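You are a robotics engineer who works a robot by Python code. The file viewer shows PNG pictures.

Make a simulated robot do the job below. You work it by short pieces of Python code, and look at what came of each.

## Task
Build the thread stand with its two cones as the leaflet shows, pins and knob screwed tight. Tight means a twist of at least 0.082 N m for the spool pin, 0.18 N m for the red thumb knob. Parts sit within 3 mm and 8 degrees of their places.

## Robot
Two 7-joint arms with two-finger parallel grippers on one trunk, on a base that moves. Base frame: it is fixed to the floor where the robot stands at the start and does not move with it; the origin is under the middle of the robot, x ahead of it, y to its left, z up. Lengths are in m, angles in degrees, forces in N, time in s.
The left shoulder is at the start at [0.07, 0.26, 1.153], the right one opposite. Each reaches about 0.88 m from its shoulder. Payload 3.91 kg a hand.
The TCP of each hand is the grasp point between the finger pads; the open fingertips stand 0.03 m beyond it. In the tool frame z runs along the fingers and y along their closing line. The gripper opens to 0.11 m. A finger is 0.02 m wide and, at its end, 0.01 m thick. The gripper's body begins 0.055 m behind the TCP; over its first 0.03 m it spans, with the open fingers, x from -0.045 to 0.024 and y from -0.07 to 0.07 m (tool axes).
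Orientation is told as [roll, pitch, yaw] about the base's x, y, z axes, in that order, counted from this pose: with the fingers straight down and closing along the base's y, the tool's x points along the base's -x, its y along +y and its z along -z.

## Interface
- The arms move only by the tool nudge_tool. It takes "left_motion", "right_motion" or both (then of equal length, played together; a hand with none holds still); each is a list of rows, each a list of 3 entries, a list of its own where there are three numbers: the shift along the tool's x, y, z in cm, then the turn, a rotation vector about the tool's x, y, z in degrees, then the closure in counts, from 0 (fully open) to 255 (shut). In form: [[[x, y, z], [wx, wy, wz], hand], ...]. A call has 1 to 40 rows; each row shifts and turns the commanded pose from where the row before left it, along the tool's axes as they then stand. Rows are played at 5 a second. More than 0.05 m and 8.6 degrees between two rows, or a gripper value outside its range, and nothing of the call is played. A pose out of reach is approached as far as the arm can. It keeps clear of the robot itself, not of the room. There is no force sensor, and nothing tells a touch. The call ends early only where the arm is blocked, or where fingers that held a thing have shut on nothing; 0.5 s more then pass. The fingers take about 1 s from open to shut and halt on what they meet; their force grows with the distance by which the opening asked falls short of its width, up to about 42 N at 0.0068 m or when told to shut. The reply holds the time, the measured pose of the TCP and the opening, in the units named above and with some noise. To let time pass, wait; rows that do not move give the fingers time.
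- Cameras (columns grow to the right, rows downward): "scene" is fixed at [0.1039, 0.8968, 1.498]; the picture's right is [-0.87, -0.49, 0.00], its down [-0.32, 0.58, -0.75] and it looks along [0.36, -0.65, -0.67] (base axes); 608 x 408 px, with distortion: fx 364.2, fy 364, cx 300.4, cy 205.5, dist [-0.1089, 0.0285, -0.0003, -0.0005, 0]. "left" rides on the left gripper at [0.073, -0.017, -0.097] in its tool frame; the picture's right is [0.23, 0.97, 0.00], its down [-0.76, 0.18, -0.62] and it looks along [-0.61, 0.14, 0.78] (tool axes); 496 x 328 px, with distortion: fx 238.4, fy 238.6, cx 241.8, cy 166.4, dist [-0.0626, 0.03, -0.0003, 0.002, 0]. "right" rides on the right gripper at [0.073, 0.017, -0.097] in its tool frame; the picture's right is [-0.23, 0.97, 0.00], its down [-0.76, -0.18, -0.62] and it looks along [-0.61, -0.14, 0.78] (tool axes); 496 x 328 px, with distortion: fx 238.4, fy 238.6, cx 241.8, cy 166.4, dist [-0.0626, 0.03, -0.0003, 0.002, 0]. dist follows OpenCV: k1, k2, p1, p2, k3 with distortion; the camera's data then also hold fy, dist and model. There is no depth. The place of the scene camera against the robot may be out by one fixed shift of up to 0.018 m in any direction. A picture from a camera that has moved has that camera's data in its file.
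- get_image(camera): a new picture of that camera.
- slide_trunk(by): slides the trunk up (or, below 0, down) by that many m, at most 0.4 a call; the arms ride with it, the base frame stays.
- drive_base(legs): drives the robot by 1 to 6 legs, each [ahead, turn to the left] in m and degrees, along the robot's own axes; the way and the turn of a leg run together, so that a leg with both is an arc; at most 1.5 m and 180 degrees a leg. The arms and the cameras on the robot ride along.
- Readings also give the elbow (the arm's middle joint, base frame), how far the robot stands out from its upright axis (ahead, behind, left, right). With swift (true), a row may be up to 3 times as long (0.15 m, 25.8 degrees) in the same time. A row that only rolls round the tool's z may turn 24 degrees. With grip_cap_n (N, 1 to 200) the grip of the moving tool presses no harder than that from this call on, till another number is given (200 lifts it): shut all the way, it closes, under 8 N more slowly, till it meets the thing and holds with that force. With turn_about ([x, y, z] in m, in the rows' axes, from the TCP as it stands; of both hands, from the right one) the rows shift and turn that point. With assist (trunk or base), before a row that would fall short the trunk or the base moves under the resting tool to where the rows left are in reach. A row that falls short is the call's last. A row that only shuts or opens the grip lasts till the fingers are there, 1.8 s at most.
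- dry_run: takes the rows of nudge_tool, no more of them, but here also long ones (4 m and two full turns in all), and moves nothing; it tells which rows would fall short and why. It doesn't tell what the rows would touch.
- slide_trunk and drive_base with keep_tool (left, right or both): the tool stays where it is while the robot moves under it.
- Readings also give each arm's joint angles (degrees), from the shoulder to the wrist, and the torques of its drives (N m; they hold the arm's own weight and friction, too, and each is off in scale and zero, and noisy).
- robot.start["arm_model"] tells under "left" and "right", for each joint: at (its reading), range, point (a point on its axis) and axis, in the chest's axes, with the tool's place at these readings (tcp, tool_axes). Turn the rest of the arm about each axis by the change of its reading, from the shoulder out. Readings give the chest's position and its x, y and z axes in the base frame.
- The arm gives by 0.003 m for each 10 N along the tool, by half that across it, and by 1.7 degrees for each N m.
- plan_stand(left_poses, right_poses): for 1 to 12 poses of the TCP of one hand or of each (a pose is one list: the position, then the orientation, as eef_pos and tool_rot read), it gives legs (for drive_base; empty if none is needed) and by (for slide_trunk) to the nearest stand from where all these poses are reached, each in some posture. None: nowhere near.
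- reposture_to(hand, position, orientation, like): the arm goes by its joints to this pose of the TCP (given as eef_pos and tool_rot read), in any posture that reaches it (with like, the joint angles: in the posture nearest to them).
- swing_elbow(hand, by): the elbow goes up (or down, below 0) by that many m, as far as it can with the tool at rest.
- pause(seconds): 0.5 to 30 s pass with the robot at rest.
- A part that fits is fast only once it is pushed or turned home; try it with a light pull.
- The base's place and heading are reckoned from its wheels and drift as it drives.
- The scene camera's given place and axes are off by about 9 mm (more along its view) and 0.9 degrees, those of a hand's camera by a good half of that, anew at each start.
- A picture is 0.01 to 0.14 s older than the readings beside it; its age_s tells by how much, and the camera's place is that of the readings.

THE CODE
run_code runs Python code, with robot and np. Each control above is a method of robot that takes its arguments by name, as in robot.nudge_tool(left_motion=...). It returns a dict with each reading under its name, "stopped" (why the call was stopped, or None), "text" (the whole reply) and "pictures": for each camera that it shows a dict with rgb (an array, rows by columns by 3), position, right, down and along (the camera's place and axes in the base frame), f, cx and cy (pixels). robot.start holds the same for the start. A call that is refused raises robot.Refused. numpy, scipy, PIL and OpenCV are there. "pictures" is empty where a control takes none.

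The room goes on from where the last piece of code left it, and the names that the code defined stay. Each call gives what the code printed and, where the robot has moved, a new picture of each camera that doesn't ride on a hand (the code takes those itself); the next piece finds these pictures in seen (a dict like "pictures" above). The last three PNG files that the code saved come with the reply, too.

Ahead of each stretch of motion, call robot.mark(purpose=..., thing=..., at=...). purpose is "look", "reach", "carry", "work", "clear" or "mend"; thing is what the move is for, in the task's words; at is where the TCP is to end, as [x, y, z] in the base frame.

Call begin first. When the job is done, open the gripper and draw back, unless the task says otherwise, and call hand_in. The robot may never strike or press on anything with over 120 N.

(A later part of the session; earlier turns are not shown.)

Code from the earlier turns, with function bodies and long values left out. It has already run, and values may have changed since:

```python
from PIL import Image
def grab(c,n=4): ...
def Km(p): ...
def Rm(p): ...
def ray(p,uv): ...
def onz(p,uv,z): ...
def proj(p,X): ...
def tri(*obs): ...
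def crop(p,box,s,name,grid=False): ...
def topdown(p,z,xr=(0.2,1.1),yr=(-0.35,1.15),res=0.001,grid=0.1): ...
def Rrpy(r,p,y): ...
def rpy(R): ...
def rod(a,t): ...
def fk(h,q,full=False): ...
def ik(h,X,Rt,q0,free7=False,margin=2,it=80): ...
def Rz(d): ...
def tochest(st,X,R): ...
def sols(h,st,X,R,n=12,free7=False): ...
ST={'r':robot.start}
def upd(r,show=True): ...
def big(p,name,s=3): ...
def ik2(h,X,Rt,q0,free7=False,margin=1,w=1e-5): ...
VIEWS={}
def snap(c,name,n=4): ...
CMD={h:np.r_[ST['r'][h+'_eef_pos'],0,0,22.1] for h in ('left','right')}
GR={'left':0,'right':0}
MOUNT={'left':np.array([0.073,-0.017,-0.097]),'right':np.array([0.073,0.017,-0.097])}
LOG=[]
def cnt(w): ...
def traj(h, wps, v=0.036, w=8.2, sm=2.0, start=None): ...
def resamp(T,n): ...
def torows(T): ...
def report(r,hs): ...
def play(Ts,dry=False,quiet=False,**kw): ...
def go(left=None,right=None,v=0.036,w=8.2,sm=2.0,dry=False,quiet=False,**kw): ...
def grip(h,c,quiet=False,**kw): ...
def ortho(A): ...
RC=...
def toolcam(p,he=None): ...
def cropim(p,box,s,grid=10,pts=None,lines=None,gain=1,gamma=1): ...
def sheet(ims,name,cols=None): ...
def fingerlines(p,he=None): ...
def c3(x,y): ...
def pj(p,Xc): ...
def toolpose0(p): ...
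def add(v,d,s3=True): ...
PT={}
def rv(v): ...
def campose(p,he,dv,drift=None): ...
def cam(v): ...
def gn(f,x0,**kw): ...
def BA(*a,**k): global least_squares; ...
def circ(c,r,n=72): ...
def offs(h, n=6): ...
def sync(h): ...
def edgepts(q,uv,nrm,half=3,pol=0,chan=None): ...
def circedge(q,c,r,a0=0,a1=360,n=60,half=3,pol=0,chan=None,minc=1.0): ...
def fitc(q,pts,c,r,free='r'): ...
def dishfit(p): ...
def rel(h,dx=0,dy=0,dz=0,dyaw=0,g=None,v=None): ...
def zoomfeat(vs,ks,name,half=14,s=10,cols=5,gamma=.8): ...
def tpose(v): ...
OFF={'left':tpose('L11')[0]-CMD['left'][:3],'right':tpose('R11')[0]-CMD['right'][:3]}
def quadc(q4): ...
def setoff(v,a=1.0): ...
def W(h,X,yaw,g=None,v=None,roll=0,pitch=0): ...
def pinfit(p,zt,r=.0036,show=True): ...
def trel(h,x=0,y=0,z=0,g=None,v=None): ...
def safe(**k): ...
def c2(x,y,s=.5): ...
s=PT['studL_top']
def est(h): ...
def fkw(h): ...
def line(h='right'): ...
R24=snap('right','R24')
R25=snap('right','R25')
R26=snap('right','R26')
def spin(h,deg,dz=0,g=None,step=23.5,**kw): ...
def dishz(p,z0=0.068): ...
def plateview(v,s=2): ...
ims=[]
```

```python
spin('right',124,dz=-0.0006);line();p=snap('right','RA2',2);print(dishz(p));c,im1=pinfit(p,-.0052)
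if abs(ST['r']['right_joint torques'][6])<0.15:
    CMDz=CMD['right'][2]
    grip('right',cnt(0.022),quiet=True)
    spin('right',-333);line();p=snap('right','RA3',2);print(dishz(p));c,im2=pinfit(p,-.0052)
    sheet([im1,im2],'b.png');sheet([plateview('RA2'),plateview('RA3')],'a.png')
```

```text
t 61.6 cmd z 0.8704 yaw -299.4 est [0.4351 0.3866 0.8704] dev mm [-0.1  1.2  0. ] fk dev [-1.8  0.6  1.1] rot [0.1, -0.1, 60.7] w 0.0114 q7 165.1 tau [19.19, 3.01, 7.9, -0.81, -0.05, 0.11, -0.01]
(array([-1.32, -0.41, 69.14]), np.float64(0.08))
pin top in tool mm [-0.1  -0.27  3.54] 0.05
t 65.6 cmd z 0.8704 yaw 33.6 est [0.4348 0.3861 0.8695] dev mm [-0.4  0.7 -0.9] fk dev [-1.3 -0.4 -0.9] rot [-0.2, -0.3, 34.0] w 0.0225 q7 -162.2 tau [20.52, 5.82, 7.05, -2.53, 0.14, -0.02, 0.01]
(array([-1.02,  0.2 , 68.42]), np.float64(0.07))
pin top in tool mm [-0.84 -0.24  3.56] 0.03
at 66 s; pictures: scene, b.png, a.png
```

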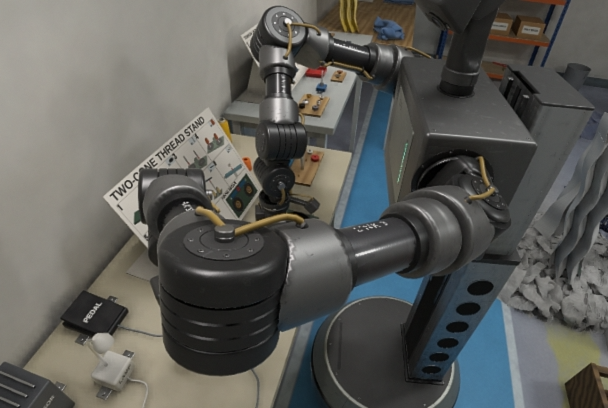

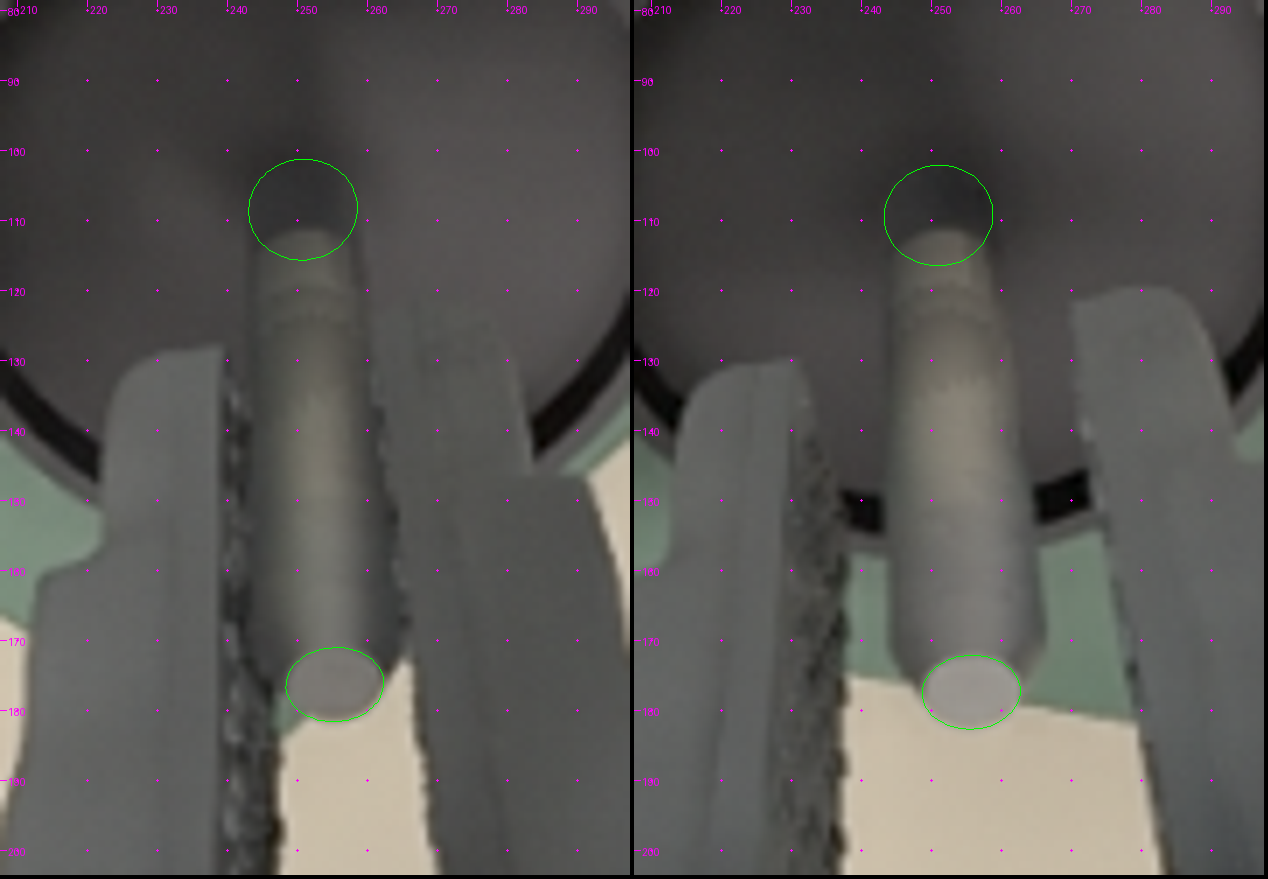

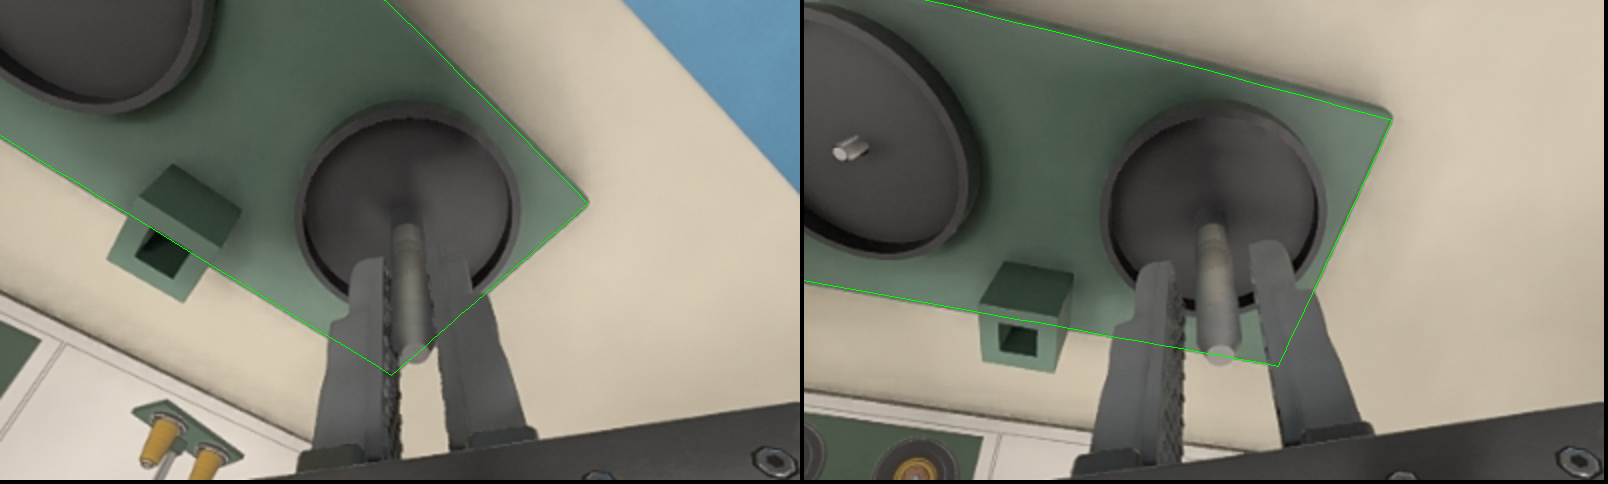

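```python
grip('right',255,quiet=True);line();p=snap('right','RA4',2);print(dishz(p));c,im=pinfit(p,-.0059);ims=[im];pv=[]
for i,(d,dz) in enumerate(((117,-.001),(117,0),(94,0))):
    spin('right',d,dz=dz);line();p=snap('right','RA%d'%(5+i),3);print(dishz(p));c,im=pinfit(p,-.0059);ims.append(im);pv.append(plateview('RA%d'%(5+i)))
    if abs(ST['r']['right_joint torques'][6])>0.13:break
sheet([i.crop((150,100,480,800)) for i in ims],'b.png');sheet(pv,'a.png',2)
```

```text
t 67.1 cmd z 0.8704 yaw 33.6 est [0.4351 0.386  0.8696] dev mm [-0.1  0.7 -0.8] fk dev [-1.1  0.6 -0.7] rot [-0.1, -0.2, 33.8] w 0.0117 q7 -162.0 tau [20.3, 5.06, 7.64, -2.25, 0.31, -0.32, 0.01]
(array([-1.36, -0.03, 68.1 ]), np.float64(0.07))
pin top in tool mm [-0.83 -0.39  3.51] 0.03
t 68.8 cmd z 0.8694 yaw -83.4 est [0.4344 0.3847 0.8699] dev mm [-0.8 -0.7  0.5] fk dev [-1.8 -0.8 -0. ] rot [0.1, -0.3, -83.2] w 0.0117 q7 -50.1 tau [21.54, 3.78, 9.87, -3.63, 0.67, -1.08, 0.01]
(array([-0.37, -0.38, 67.65]), np.float64(0.1))
pin top in tool mm [-0.88 -0.36  3.58] 0.04
t 70.2 cmd z 0.8694 yaw -200.4 est [0.4337 0.3857 0.8696] dev mm [-1.5  0.3  0.2] fk dev [-2.4  0.   0.2] rot [0.1, -0.1, 159.7] w 0.0117 q7 66.2 tau [21.79, 4.14, 8.1, -2.76, -0.51, -0.77, 0.03]
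(array([-1.32, -1.1 , 67.41]), np.float64(0.08))
pin top in tool mm [-0.95 -0.26  3.48] 0.05
t 71.3 cmd z 0.8694 yaw -294.4 est [0.4349 0.3865 0.8691] dev mm [-0.4  1.1 -0.3] fk dev [-1.3  0.2 -0.1] rot [0.2, 0.0, 65.5] w 0.0117 q7 160.2 tau [21.87, 3.42, 8.56, -1.83, -0.28, -0.53, 0.03]
(array([-1.72, -0.42, 66.98]), np.float64(0.08))
pin top in tool mm [-0.95 -0.32  3.52] 0.04
at 71 s; pictures: scene, b.png, a.png
```

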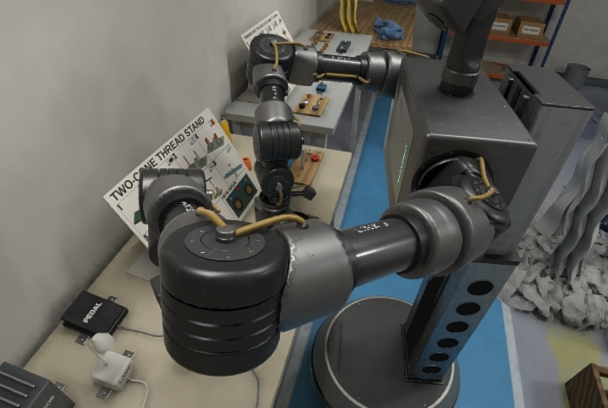

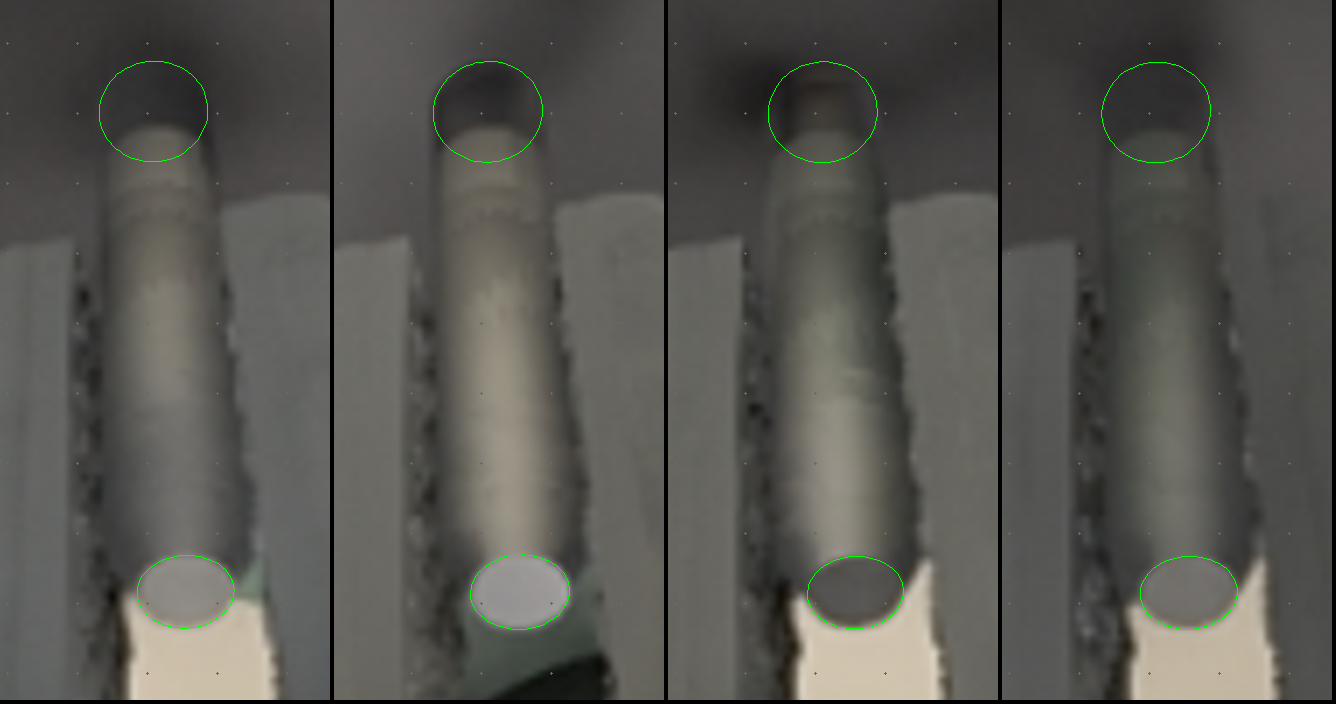

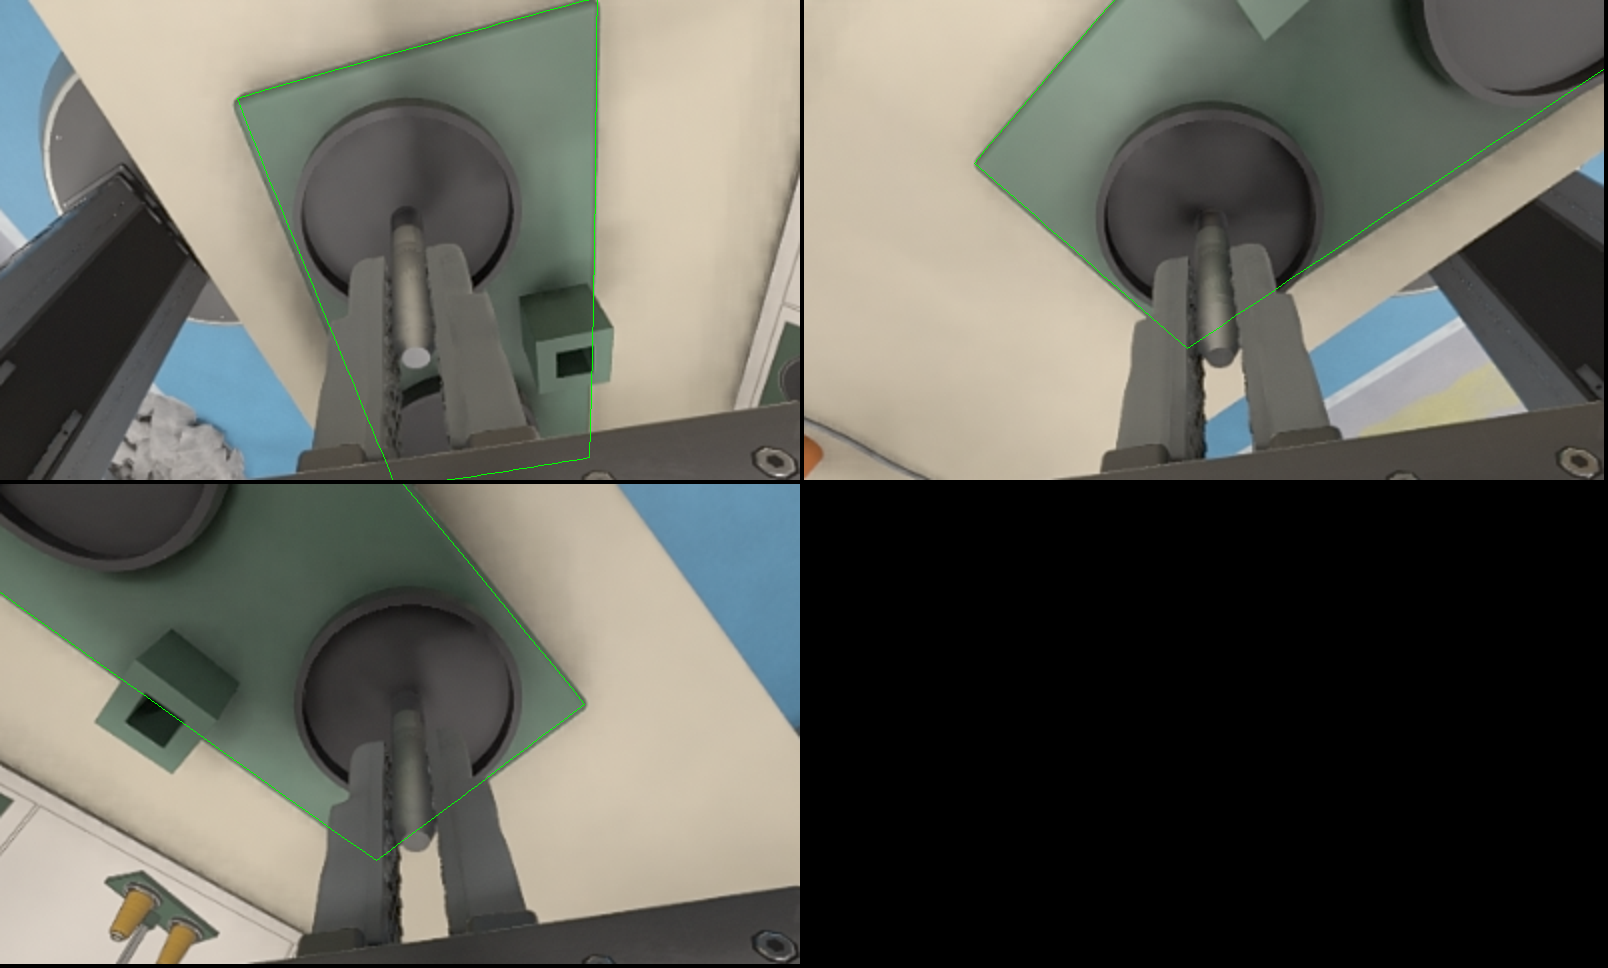

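```python
grip('right',cnt(0.022),quiet=True)
spin('right',-330)
grip('right',255,quiet=True);line();p=snap('right','RA8',3);print(dishz(p));c,im=pinfit(p,-.0059);ims=[im];pv=[]
for i,(d,dz) in enumerate(((94,-.0008),(94,0),(70,0),(70,0))):
    spin('right',d,dz=dz);line();p=snap('right','RA%d'%(9+i),3);print(dishz(p));c,im=pinfit(p,-.0059);ims.append(im);pv.append(plateview('RA%d'%(9+i)))
    if abs(ST['r']['right_joint torques'][6])>0.13:break
sheet([i.crop((150,100,480,800)) for i in ims],'b.png');sheet(pv,'a.png',2)
```

```text
t 76.7 cmd z 0.8694 yaw 35.6 est [0.4355 0.3871 0.8688] dev mm [ 0.2  1.7 -0.6] fk dev [-0.9  0.7  0.6] rot [0.0, -0.2, 35.6] w 0.0114 q7 -163.7 tau [20.38, 4.93, 7.19, -2.63, 0.25, -0.2, 0.0]
(array([-0.65, -0.12, 67.61]), np.float64(0.07))
pin top in tool mm [ 0.3  -0.3   3.54] 0.05
t 78.2 cmd z 0.8686 yaw -58.4 est [0.4348 0.3842 0.8691] dev mm [-0.4 -1.1  0.5] fk dev [-1.  -1.   0.3] rot [0.0, -0.4, -57.9] w 0.0114 q7 -74.5 tau [20.06, 3.06, 9.61, -3.42, 1.08, -0.82, 0.06]
(array([ 0.24, -0.05, 67.38]), np.float64(0.07))
pin top in tool mm [ 0.22 -0.3   3.58] 0.04
t 79.4 cmd z 0.8686 yaw -152.4 est [0.4328 0.3845 0.8692] dev mm [-2.5 -0.9  0.6] fk dev [-2.5 -0.9  0.8] rot [0.1, -0.1, -152.2] w 0.0114 q7 18.4 tau [22.98, 4.89, 8.73, -3.68, -0.21, -1.43, -0.01]
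(array([-0.11, -1.02, 67.  ]), np.float64(0.07))
pin top in tool mm [ 0.17 -0.27  3.47] 0.04
t 80.4 cmd z 0.8686 yaw -222.4 est [0.4334 0.3867 0.8692] dev mm [-1.9  1.3  0.6] fk dev [-2.9  0.7  0.4] rot [0.0, 0.0, 137.7] w 0.0114 q7 88.2 tau [21.61, 4.08, 8.03, -2.77, -0.54, -0.71, -0.02]
(array([-0.92, -1.1 , 66.96]), np.float64(0.08))
pin top in tool mm [ 0.09 -0.2   3.52] 0.05
t 81.4 cmd z 0.8686 yaw -292.4 est [0.4352 0.3864 0.8682] dev mm [-0.1  1.1 -0.4] fk dev [-1.   1.   0.8] rot [0.0, -0.1, 67.8] w 0.0114 q7 157.7 tau [20.49, 3.46, 8.57, -0.97, -0.15, 0.1, -0.05]
(array([-1.22, -0.48, 66.56]), np.float64(0.07))
pin top in tool mm [ 0.1  -0.23  3.56] 0.04
at 81 s; pictures: scene, b.png, a.png
```

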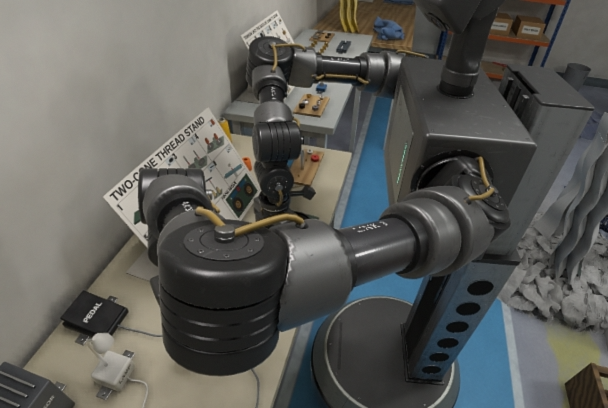

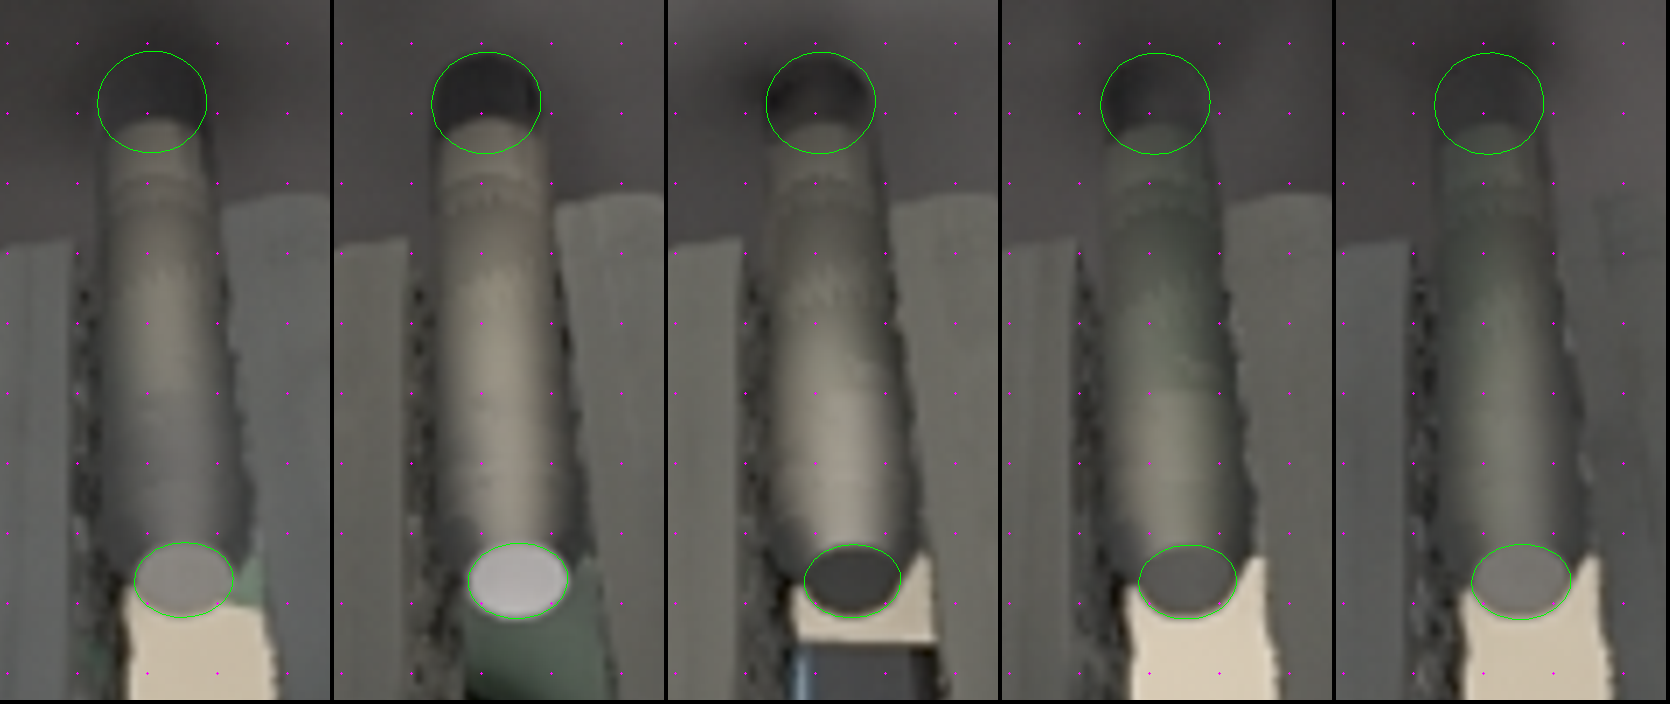

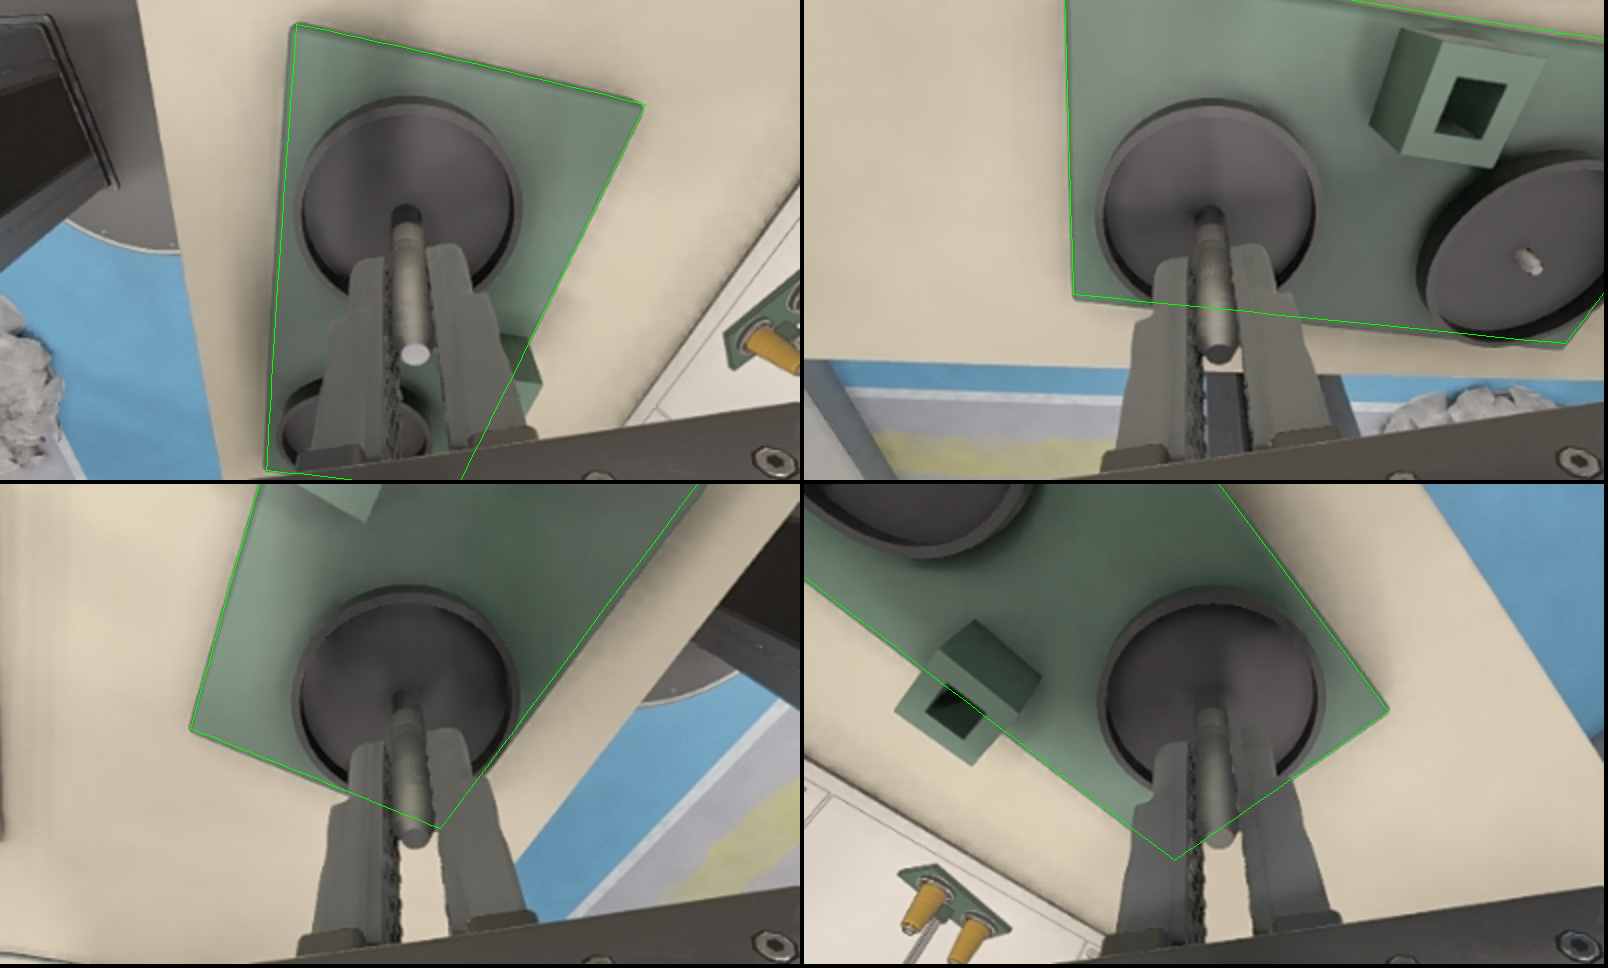

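```python
grip('right',cnt(0.022),quiet=True)
spin('right',-328)
grip('right',255,quiet=True);line();p=snap('right','RA13',3);print(dishz(p));c,im=pinfit(p,-.0059);ims=[im];pv=[]
for i,(d,dz) in enumerate(((70,-.0006),(70,0),(47,0))):
    spin('right',d,dz=dz);line();p=snap('right','RA%d'%(14+i),3);print(dishz(p));c,im=pinfit(p,-.0059);ims.append(im);pv.append(plateview('RA%d'%(14+i)))
    if abs(ST['r']['right_joint torques'][6])>0.12:break
sheet([i.crop((150,100,480,800)) for i in ims],'b.png');sheet(pv,'a.png',2)
```

```text
t 86.6 cmd z 0.8686 yaw 35.6 est [0.4358 0.3858 0.8678] dev mm [ 0.6  0.4 -0.8] fk dev [-0.6  1.2 -0.3] rot [0.0, -0.1, 36.1] w 0.0112 q7 -163.5 tau [20.63, 5.31, 6.92, -2.6, 0.1, -0.17, 0.05]
(array([-0.69, -0.16, 66.18]), np.float64(0.08))
pin top in tool mm [-0.06 -0.31  3.57] 0.03
t 87.9 cmd z 0.8680 yaw -34.4 est [0.4365 0.3846 0.8687] dev mm [ 1.3 -0.8  0.7] fk dev [-0.8 -1.2 -0.4] rot [0.0, -0.1, -34.3] w 0.0112 q7 -96.6 tau [20.86, 2.86, 8.87, -2.96, 0.72, -0.3, 0.05]
(array([-0.18,  0.07, 65.86]), np.float64(0.07))
pin top in tool mm [-0.09 -0.31  3.58] 0.04
t 89.0 cmd z 0.8680 yaw -104.4 est [0.4335 0.3837 0.868 ] dev mm [-1.7 -1.7 -0. ] fk dev [-2.5 -1.3 -0.5] rot [0.1, -0.3, -104.4] w 0.0112 q7 -29.1 tau [22.0, 4.41, 9.52, -4.02, 0.34, -1.22, 0.03]
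(array([ 0.43, -0.53, 65.81]), np.float64(0.12))
pin top in tool mm [-0.19 -0.5   3.59] 0.1
t 89.7 cmd z 0.8680 yaw -151.4 est [0.4324 0.3842 0.8683] dev mm [-2.9 -1.1  0.3] fk dev [-3.1 -1.  -0.5] rot [0.0, -0.2, -151.2] w 0.0112 q7 17.3 tau [23.8, 4.49, 8.31, -3.55, -0.29, -1.52, 0.0]
(array([ 0.02, -0.89, 65.66]), np.float64(0.07))
pin top in tool mm [-0.18 -0.35  3.49] 0.06
at 90 s; pictures: scene, b.png, a.png
```

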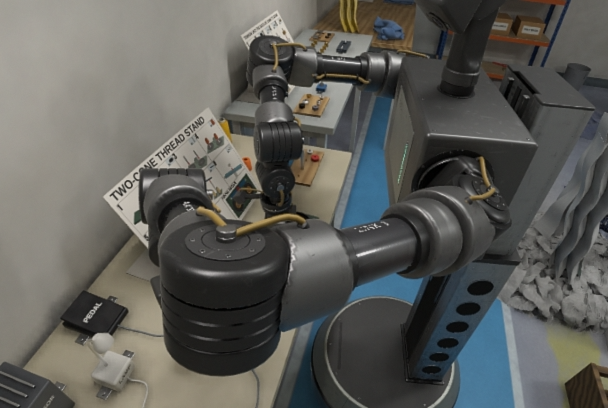

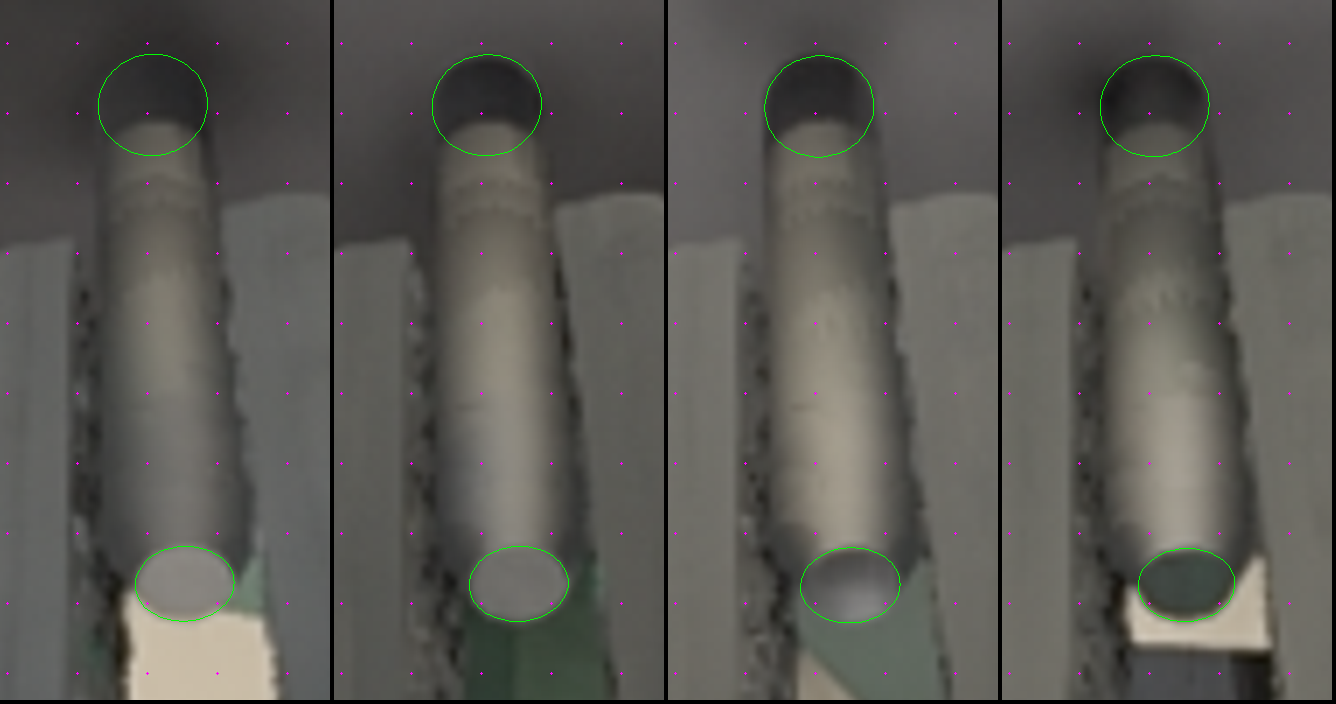

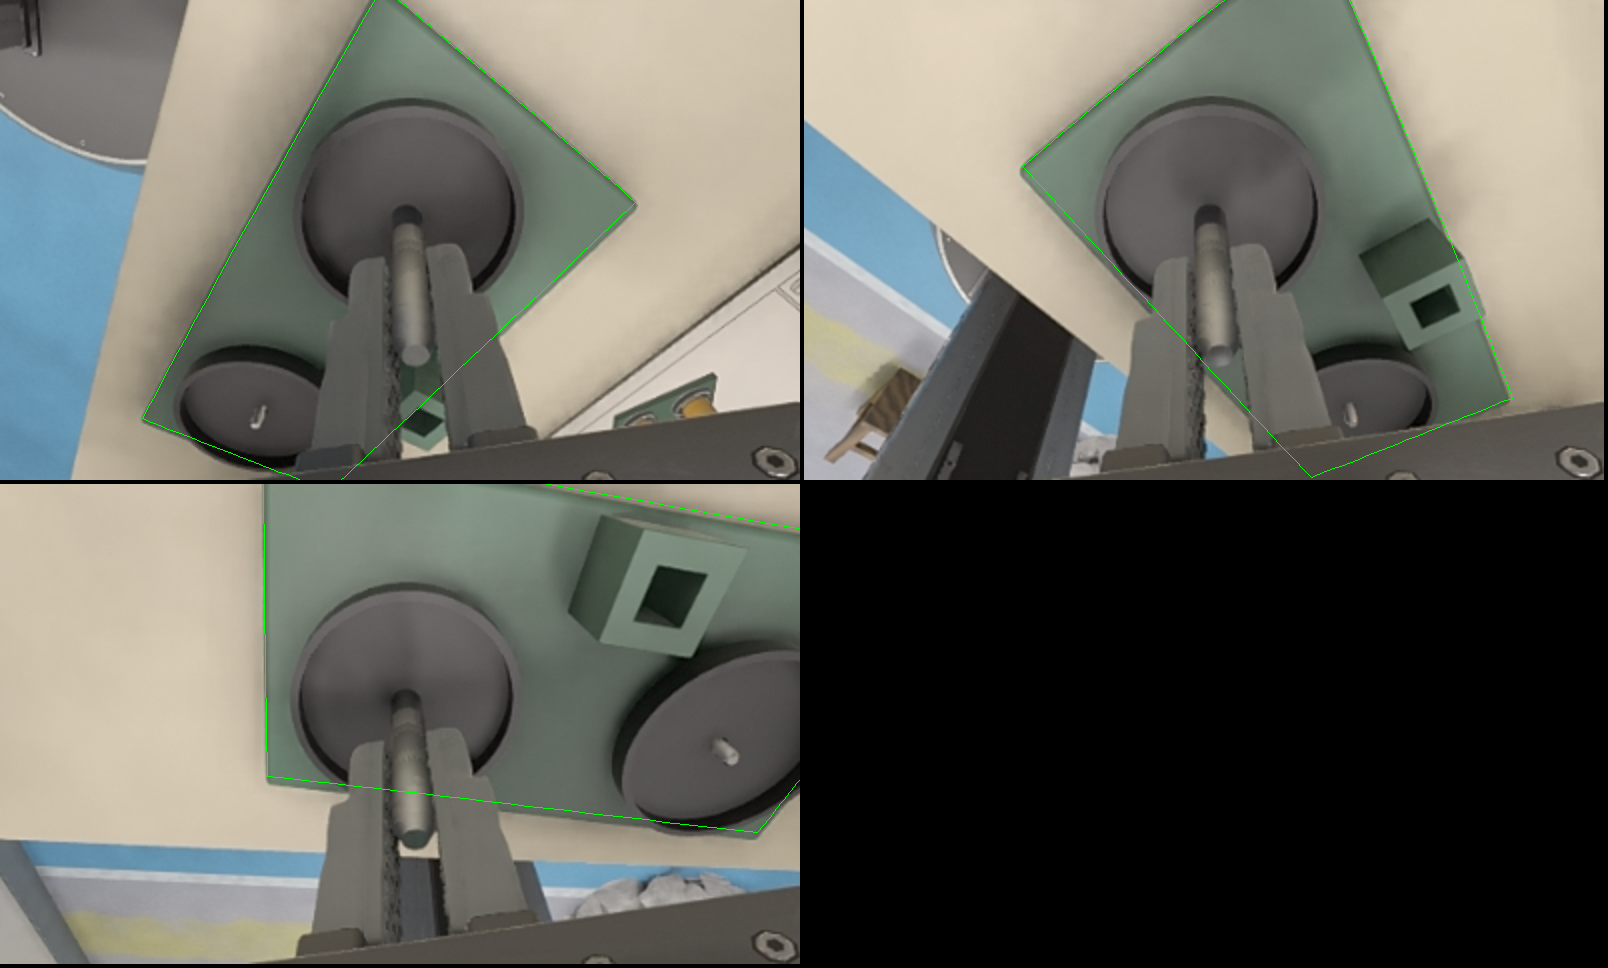

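```python
from scipy.ndimage import gaussian_filter
def pintex(p,box=(238,110,270,184),s=10,k=14):
    g=p['rgbf'].mean(2);g=np.log(g+8);hp=g-gaussian_filter(g,(2.0,0.01));hp=gaussian_filter(hp,(0.3,0.8))
    im=Image.fromarray(np.clip(128+hp*k*200,0,255).astype(np.uint8)).crop(box);return im.resize((im.width*s,im.height*s),Image.BICUBIC).convert('RGB')
RA16=snap('right','RA16',10)
for i,(d,dz) in enumerate(((70,-.0003),(75,0))):
    spin('right',d,dz=dz);line();p=snap('right','RA%d'%(17+i),10);print(dishz(p));c,im=pinfit(p,-.0059)
    if abs(ST['r']['right_joint torques'][6])>0.12:break
sheet([pintex(VIEWS['RA%d'%i],s=8) for i in range(13,19) if 'RA%d'%i in VIEWS],'b.png');plateview('RA%d'%(17+i)).save('a.png')
```

```text
t 90.9 cmd z 0.8677 yaw -221.4 est [0.4327 0.3868 0.8671] dev mm [-2.5  1.4 -0.6] fk dev [-2.7  0.6 -0.6] rot [0.0, -0.1, 138.8] w 0.0112 q7 87.1 tau [21.84, 4.68, 8.17, -2.65, -0.54, -0.67, -0.01]
(array([-0.86, -0.98, 65.5 ]), np.float64(0.07))
pin top in tool mm [-0.28 -0.33  3.51] 0.05
t 92.1 cmd z 0.8677 yaw -296.4 est [0.4349 0.3868 0.867 ] dev mm [-0.4  1.4 -0.7] fk dev [-1.5  1.1  0. ] rot [0.0, 0.0, 63.6] w 0.0112 q7 161.8 tau [20.73, 3.43, 8.3, -0.87, -0.12, -0.05, -0.07]
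(array([-1.18, -0.36, 65.22]), np.float64(0.07))
pin top in tool mm [-0.32 -0.34  3.55] 0.04
at 92 s; pictures: scene, b.png, a.png
```

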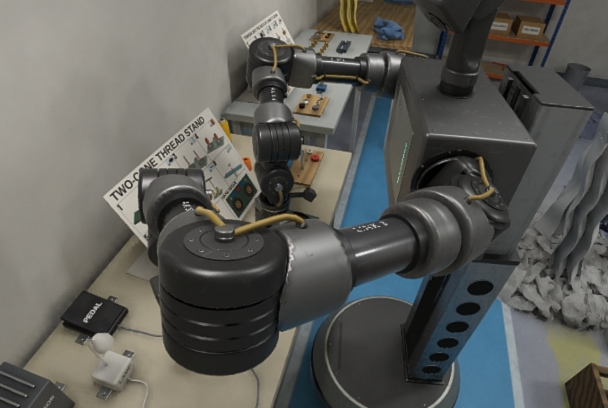

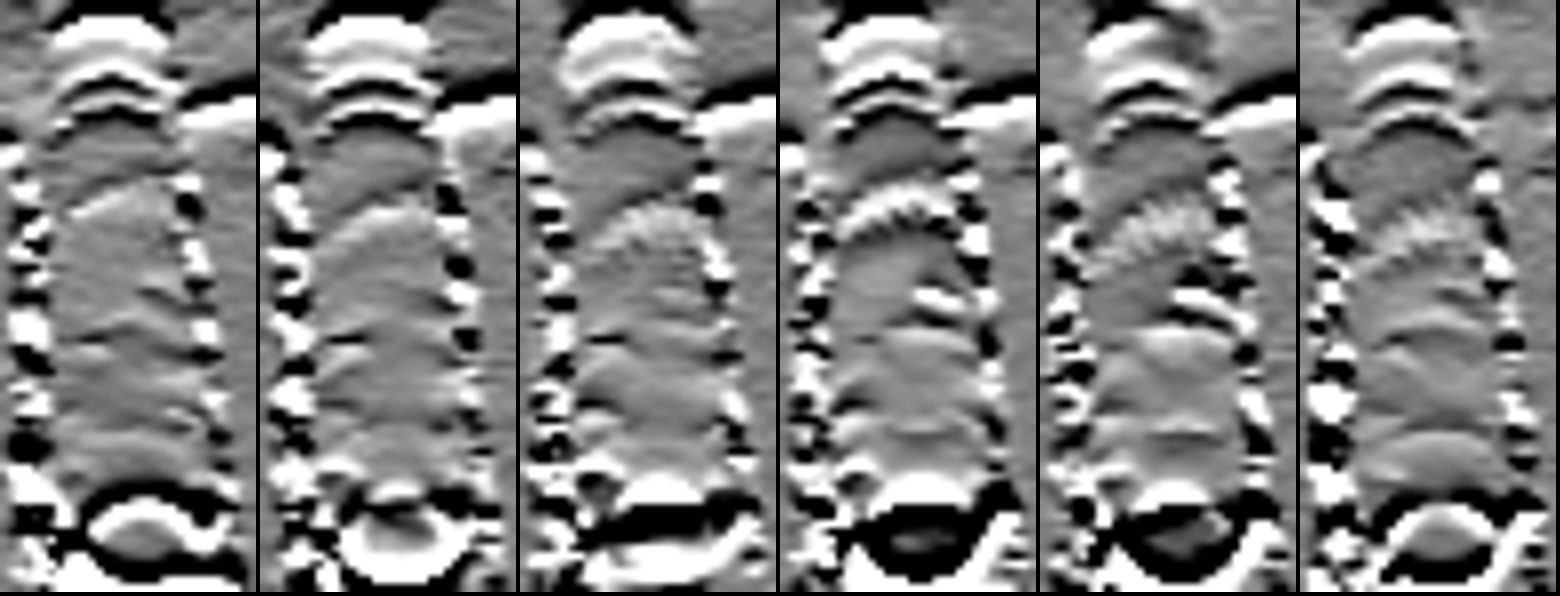

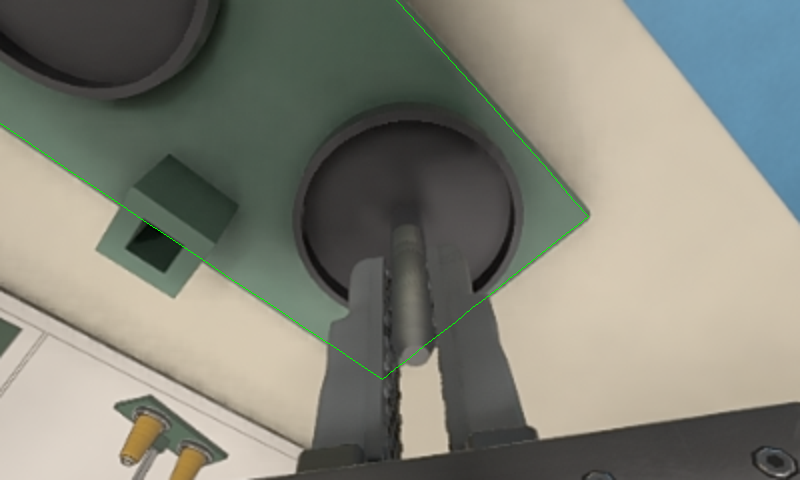

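```python
import io,contextlib
def metric(name,n=3):
    p=snap('right',name,n);d,e=dishz(p,.066)
    with contextlib.redirect_stdout(io.StringIO()): c,im=pinfit(p,-.0059)
    m=d[2]+5.9-(c[0]*1e3-d[0])/.85;print('   dish',d,e,'top',np.round(c[:2]*1e3,2),'m %.2f'%m);return m
grip('right',cnt(0.022),quiet=True)
spin('right',-328)
grip('right',255,quiet=True,grip_cap_n=22);line();metric('RB0');pv=[]
for i,(d,dz) in enumerate(((70,-.0005),(47,0),(47,0))):
    spin('right',d,dz=dz);line();metric('RB%d'%(1+i));pv.append(plateview('RB%d'%(1+i)))
    if abs(ST['r']['right_joint torques'][6])>0.12:break
sheet(pv,'a.png',2)
```

```text
t 97.3 cmd z 0.8677 yaw 31.6 est [0.4356 0.3864 0.868 ] dev mm [0.4 1.  0.3] fk dev [-1.7 -0.2  0.9] rot [0.1, -0.1, 31.6] w 0.0113 q7 -159.4 tau [19.9, 5.1, 7.02, -2.76, 0.31, -0.24, -0.07]
   dish [-1.37 -0.18 66.03] 0.07 top [-0.06 -0.24] m 70.39
t 98.5 cmd z 0.8672 yaw -38.4 est [0.4358 0.3855 0.8677] dev mm [0.5 0.1 0.5] fk dev [-1.1 -0.9  1.3] rot [-0.1, -0.2, -37.9] w 0.0113 q7 -93.2 tau [19.68, 4.83, 7.97, -3.04, 0.17, -0.55, -0.02]
   dish [-0.68  0.13 65.89] 0.07 top [-0.17 -0.25] m 71.19
t 99.6 cmd z 0.8672 yaw -85.4 est [0.4347 0.3841 0.8685] dev mm [-0.6 -1.3  1.3] fk dev [-2.  -1.   0.7] rot [-0.1, -0.2, -85.0] w 0.0113 q7 -47.8 tau [21.99, 3.91, 8.92, -3.83, 0.42, -1.32, 0.03]
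   dish [-0.34 -0.36 65.68] 0.07 top [-0.23 -0.27] m 71.45
t 100.6 cmd z 0.8672 yaw -132.4 est [0.436  0.3868 0.8678] dev mm [0.7 1.4 0.6] fk dev [-0.8  0.4  1.1] rot [-0.1, 0.0, -132.2] w 0.0112 q7 -1.9 tau [20.75, 3.01, 7.97, -1.04, -0.44, -0.03, 0.09]
   dish [-2.86 -0.71 65.52] 0.07 top [-2.54 -0.23] m 71.04
at 101 s; pictures: scene, a.png
```

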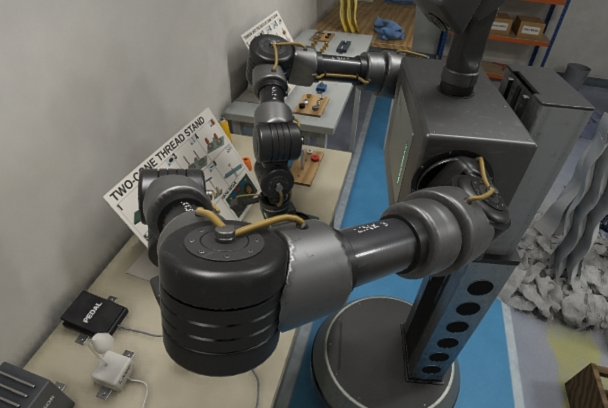

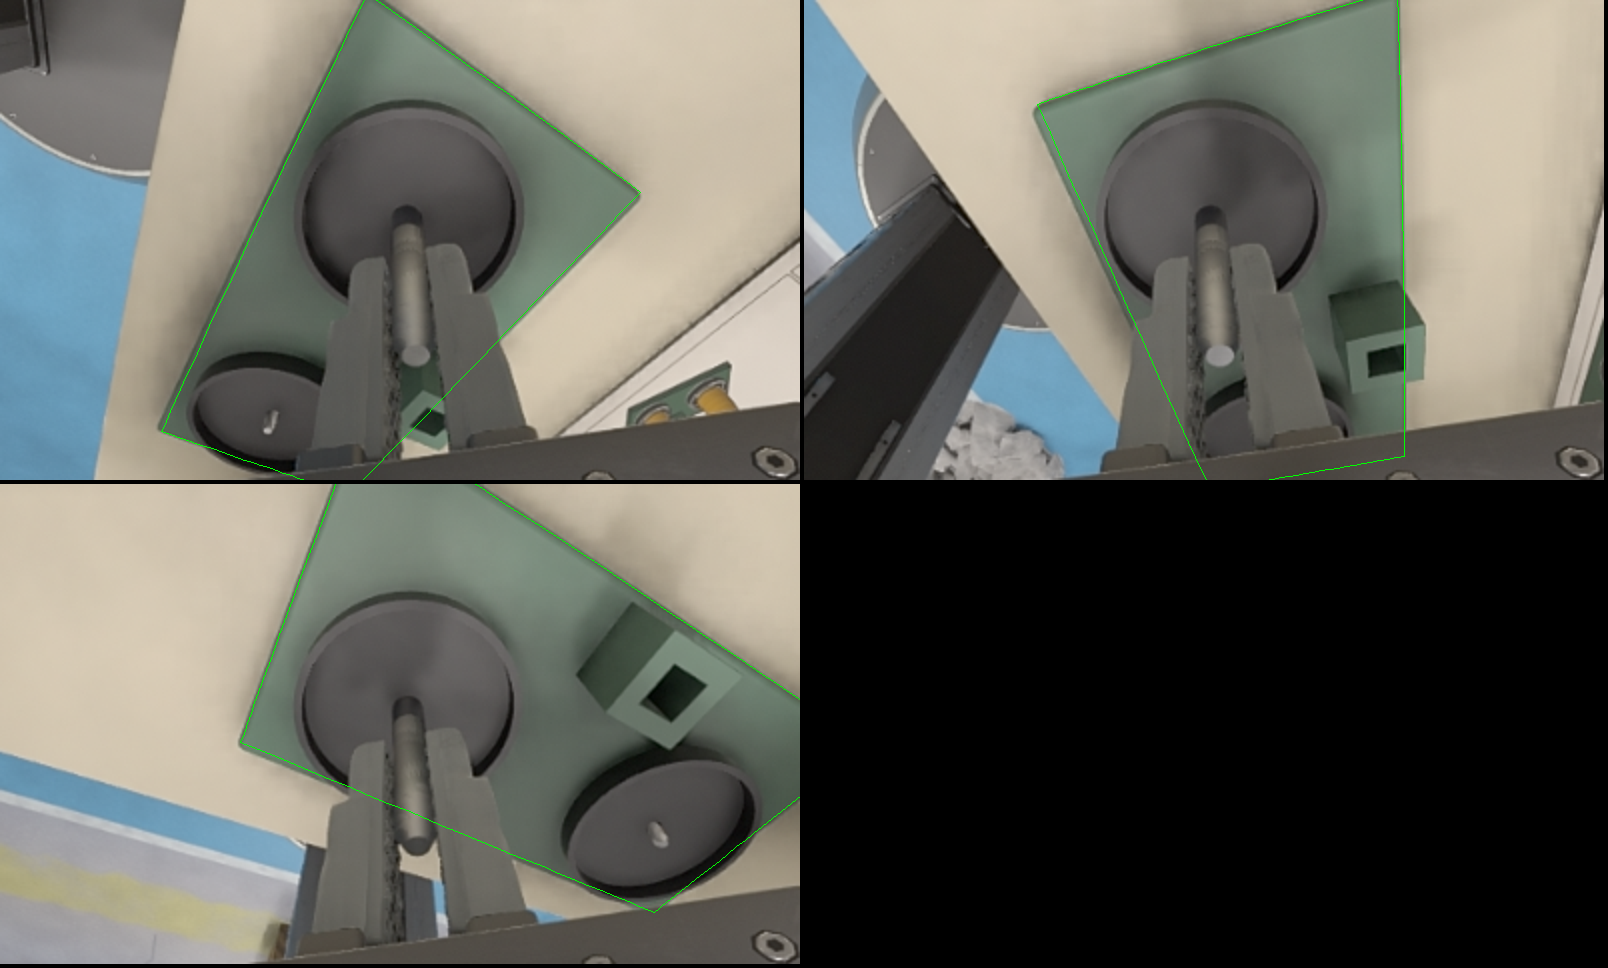

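```python
grip('right',255,quiet=True,grip_cap_n=36)
pv=[]
for i in range(2):
    spin('right',9,step=4.5);line();metric('RB%d'%(4+i));pv.append(plateview('RB%d'%(4+i)))
    if ST['r']['right_joint torques'][6]>0.24:break
sheet(pv,'a.png',2)
T7=np.array([r['right_joint torques'][6] for c,r in LOG[:-4]]);print(T7.mean(),T7.std(),[r['right_joint torques'][6] for c,r in LOG[-5:]])
```

```text
t 101.8 cmd z 0.8672 yaw -141.4 est [0.4357 0.3873 0.8681] dev mm [0.5 1.9 0.9] fk dev [-1.9  0.6  0.8] rot [0.0, -0.2, -141.0] w 0.0109 q7 6.6 tau [20.61, 3.14, 9.05, -1.12, 0.26, -0.2, 0.14]
   dish [-2.8  -0.76 65.51] 0.07 top [-2.49 -0.21] m 71.05
t 102.5 cmd z 0.8672 yaw -150.4 est [0.4362 0.3873 0.8678] dev mm [1.  1.9 0.6] fk dev [-0.4  0.3 -0.1] rot [0.0, 0.1, -150.1] w 0.0108 q7 16.0 tau [19.91, 2.67, 8.47, -1.63, 0.31, -0.09, 0.18]
   dish [-3.35 -0.8  65.46] 0.07 top [-3.02 -0.23] m 70.97
-0.00490909090909091 0.03687190244729236 [0.03, 0.09, -0.06, 0.14, 0.18]
at 102 s; pictures: scene, a.png
```

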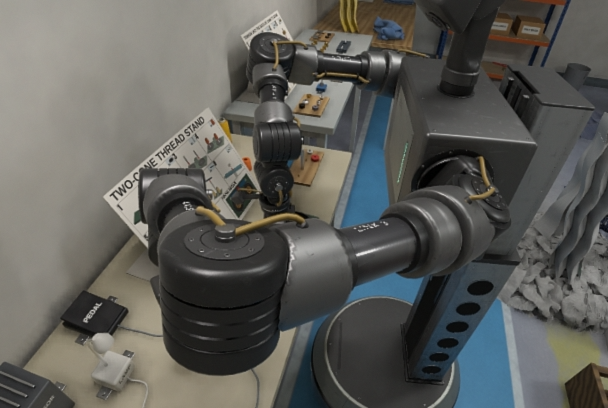

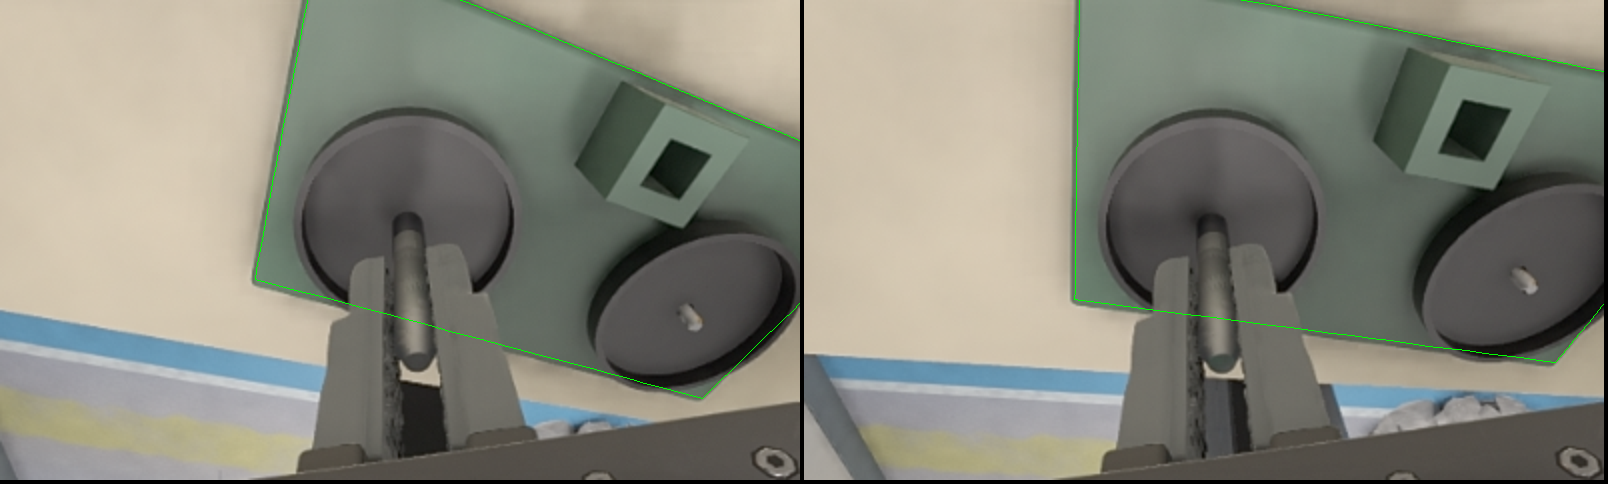

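```python
b=PT['pinB_top']
robot.mark(purpose='clear',thing='spool pin',at=[s[0],s[1],0.93])
grip('right',cnt(0.028),quiet=True,grip_cap_n=200)
R27=snap('right','R27')
robot.mark(purpose='reach',thing='spool pin',at=[b[0],b[1],0.86])
safe(right=[rel('right',dz=0.07,dyaw=15),[0.53,0.13,0.945,0,0,-75],[b[0],b[1],0.935,0,0,-42],[b[0],b[1],0.905,0,0,-35,None,0.015]])
R28=snap('right','R28')
zoomfeat(['R28','R27'],['pinB_top','knob','arm_hole','eyeL','eyeR','washer','studR_top','socket'],'c.png');big(R28,'a.png')
```

```text
18 rows: every row is in reach
t 107.1 stopped None
right cmd [  0.5696   0.0077   0.905    0.      -0.     -35.    ] err mm [ 2.   2.  -0.6] deg [ 0.2 -0.1 -0. ] w 0.028 
   q [115.3, 53.0, -121.8, 138.5, -71.5, 1.6, -131.3] tau [15.9, -3.86, 7.35, -0.36, 0.21, -0.12, -0.03] chest z 1.1525
at 107 s; pictures: scene, c.png, a.png
```

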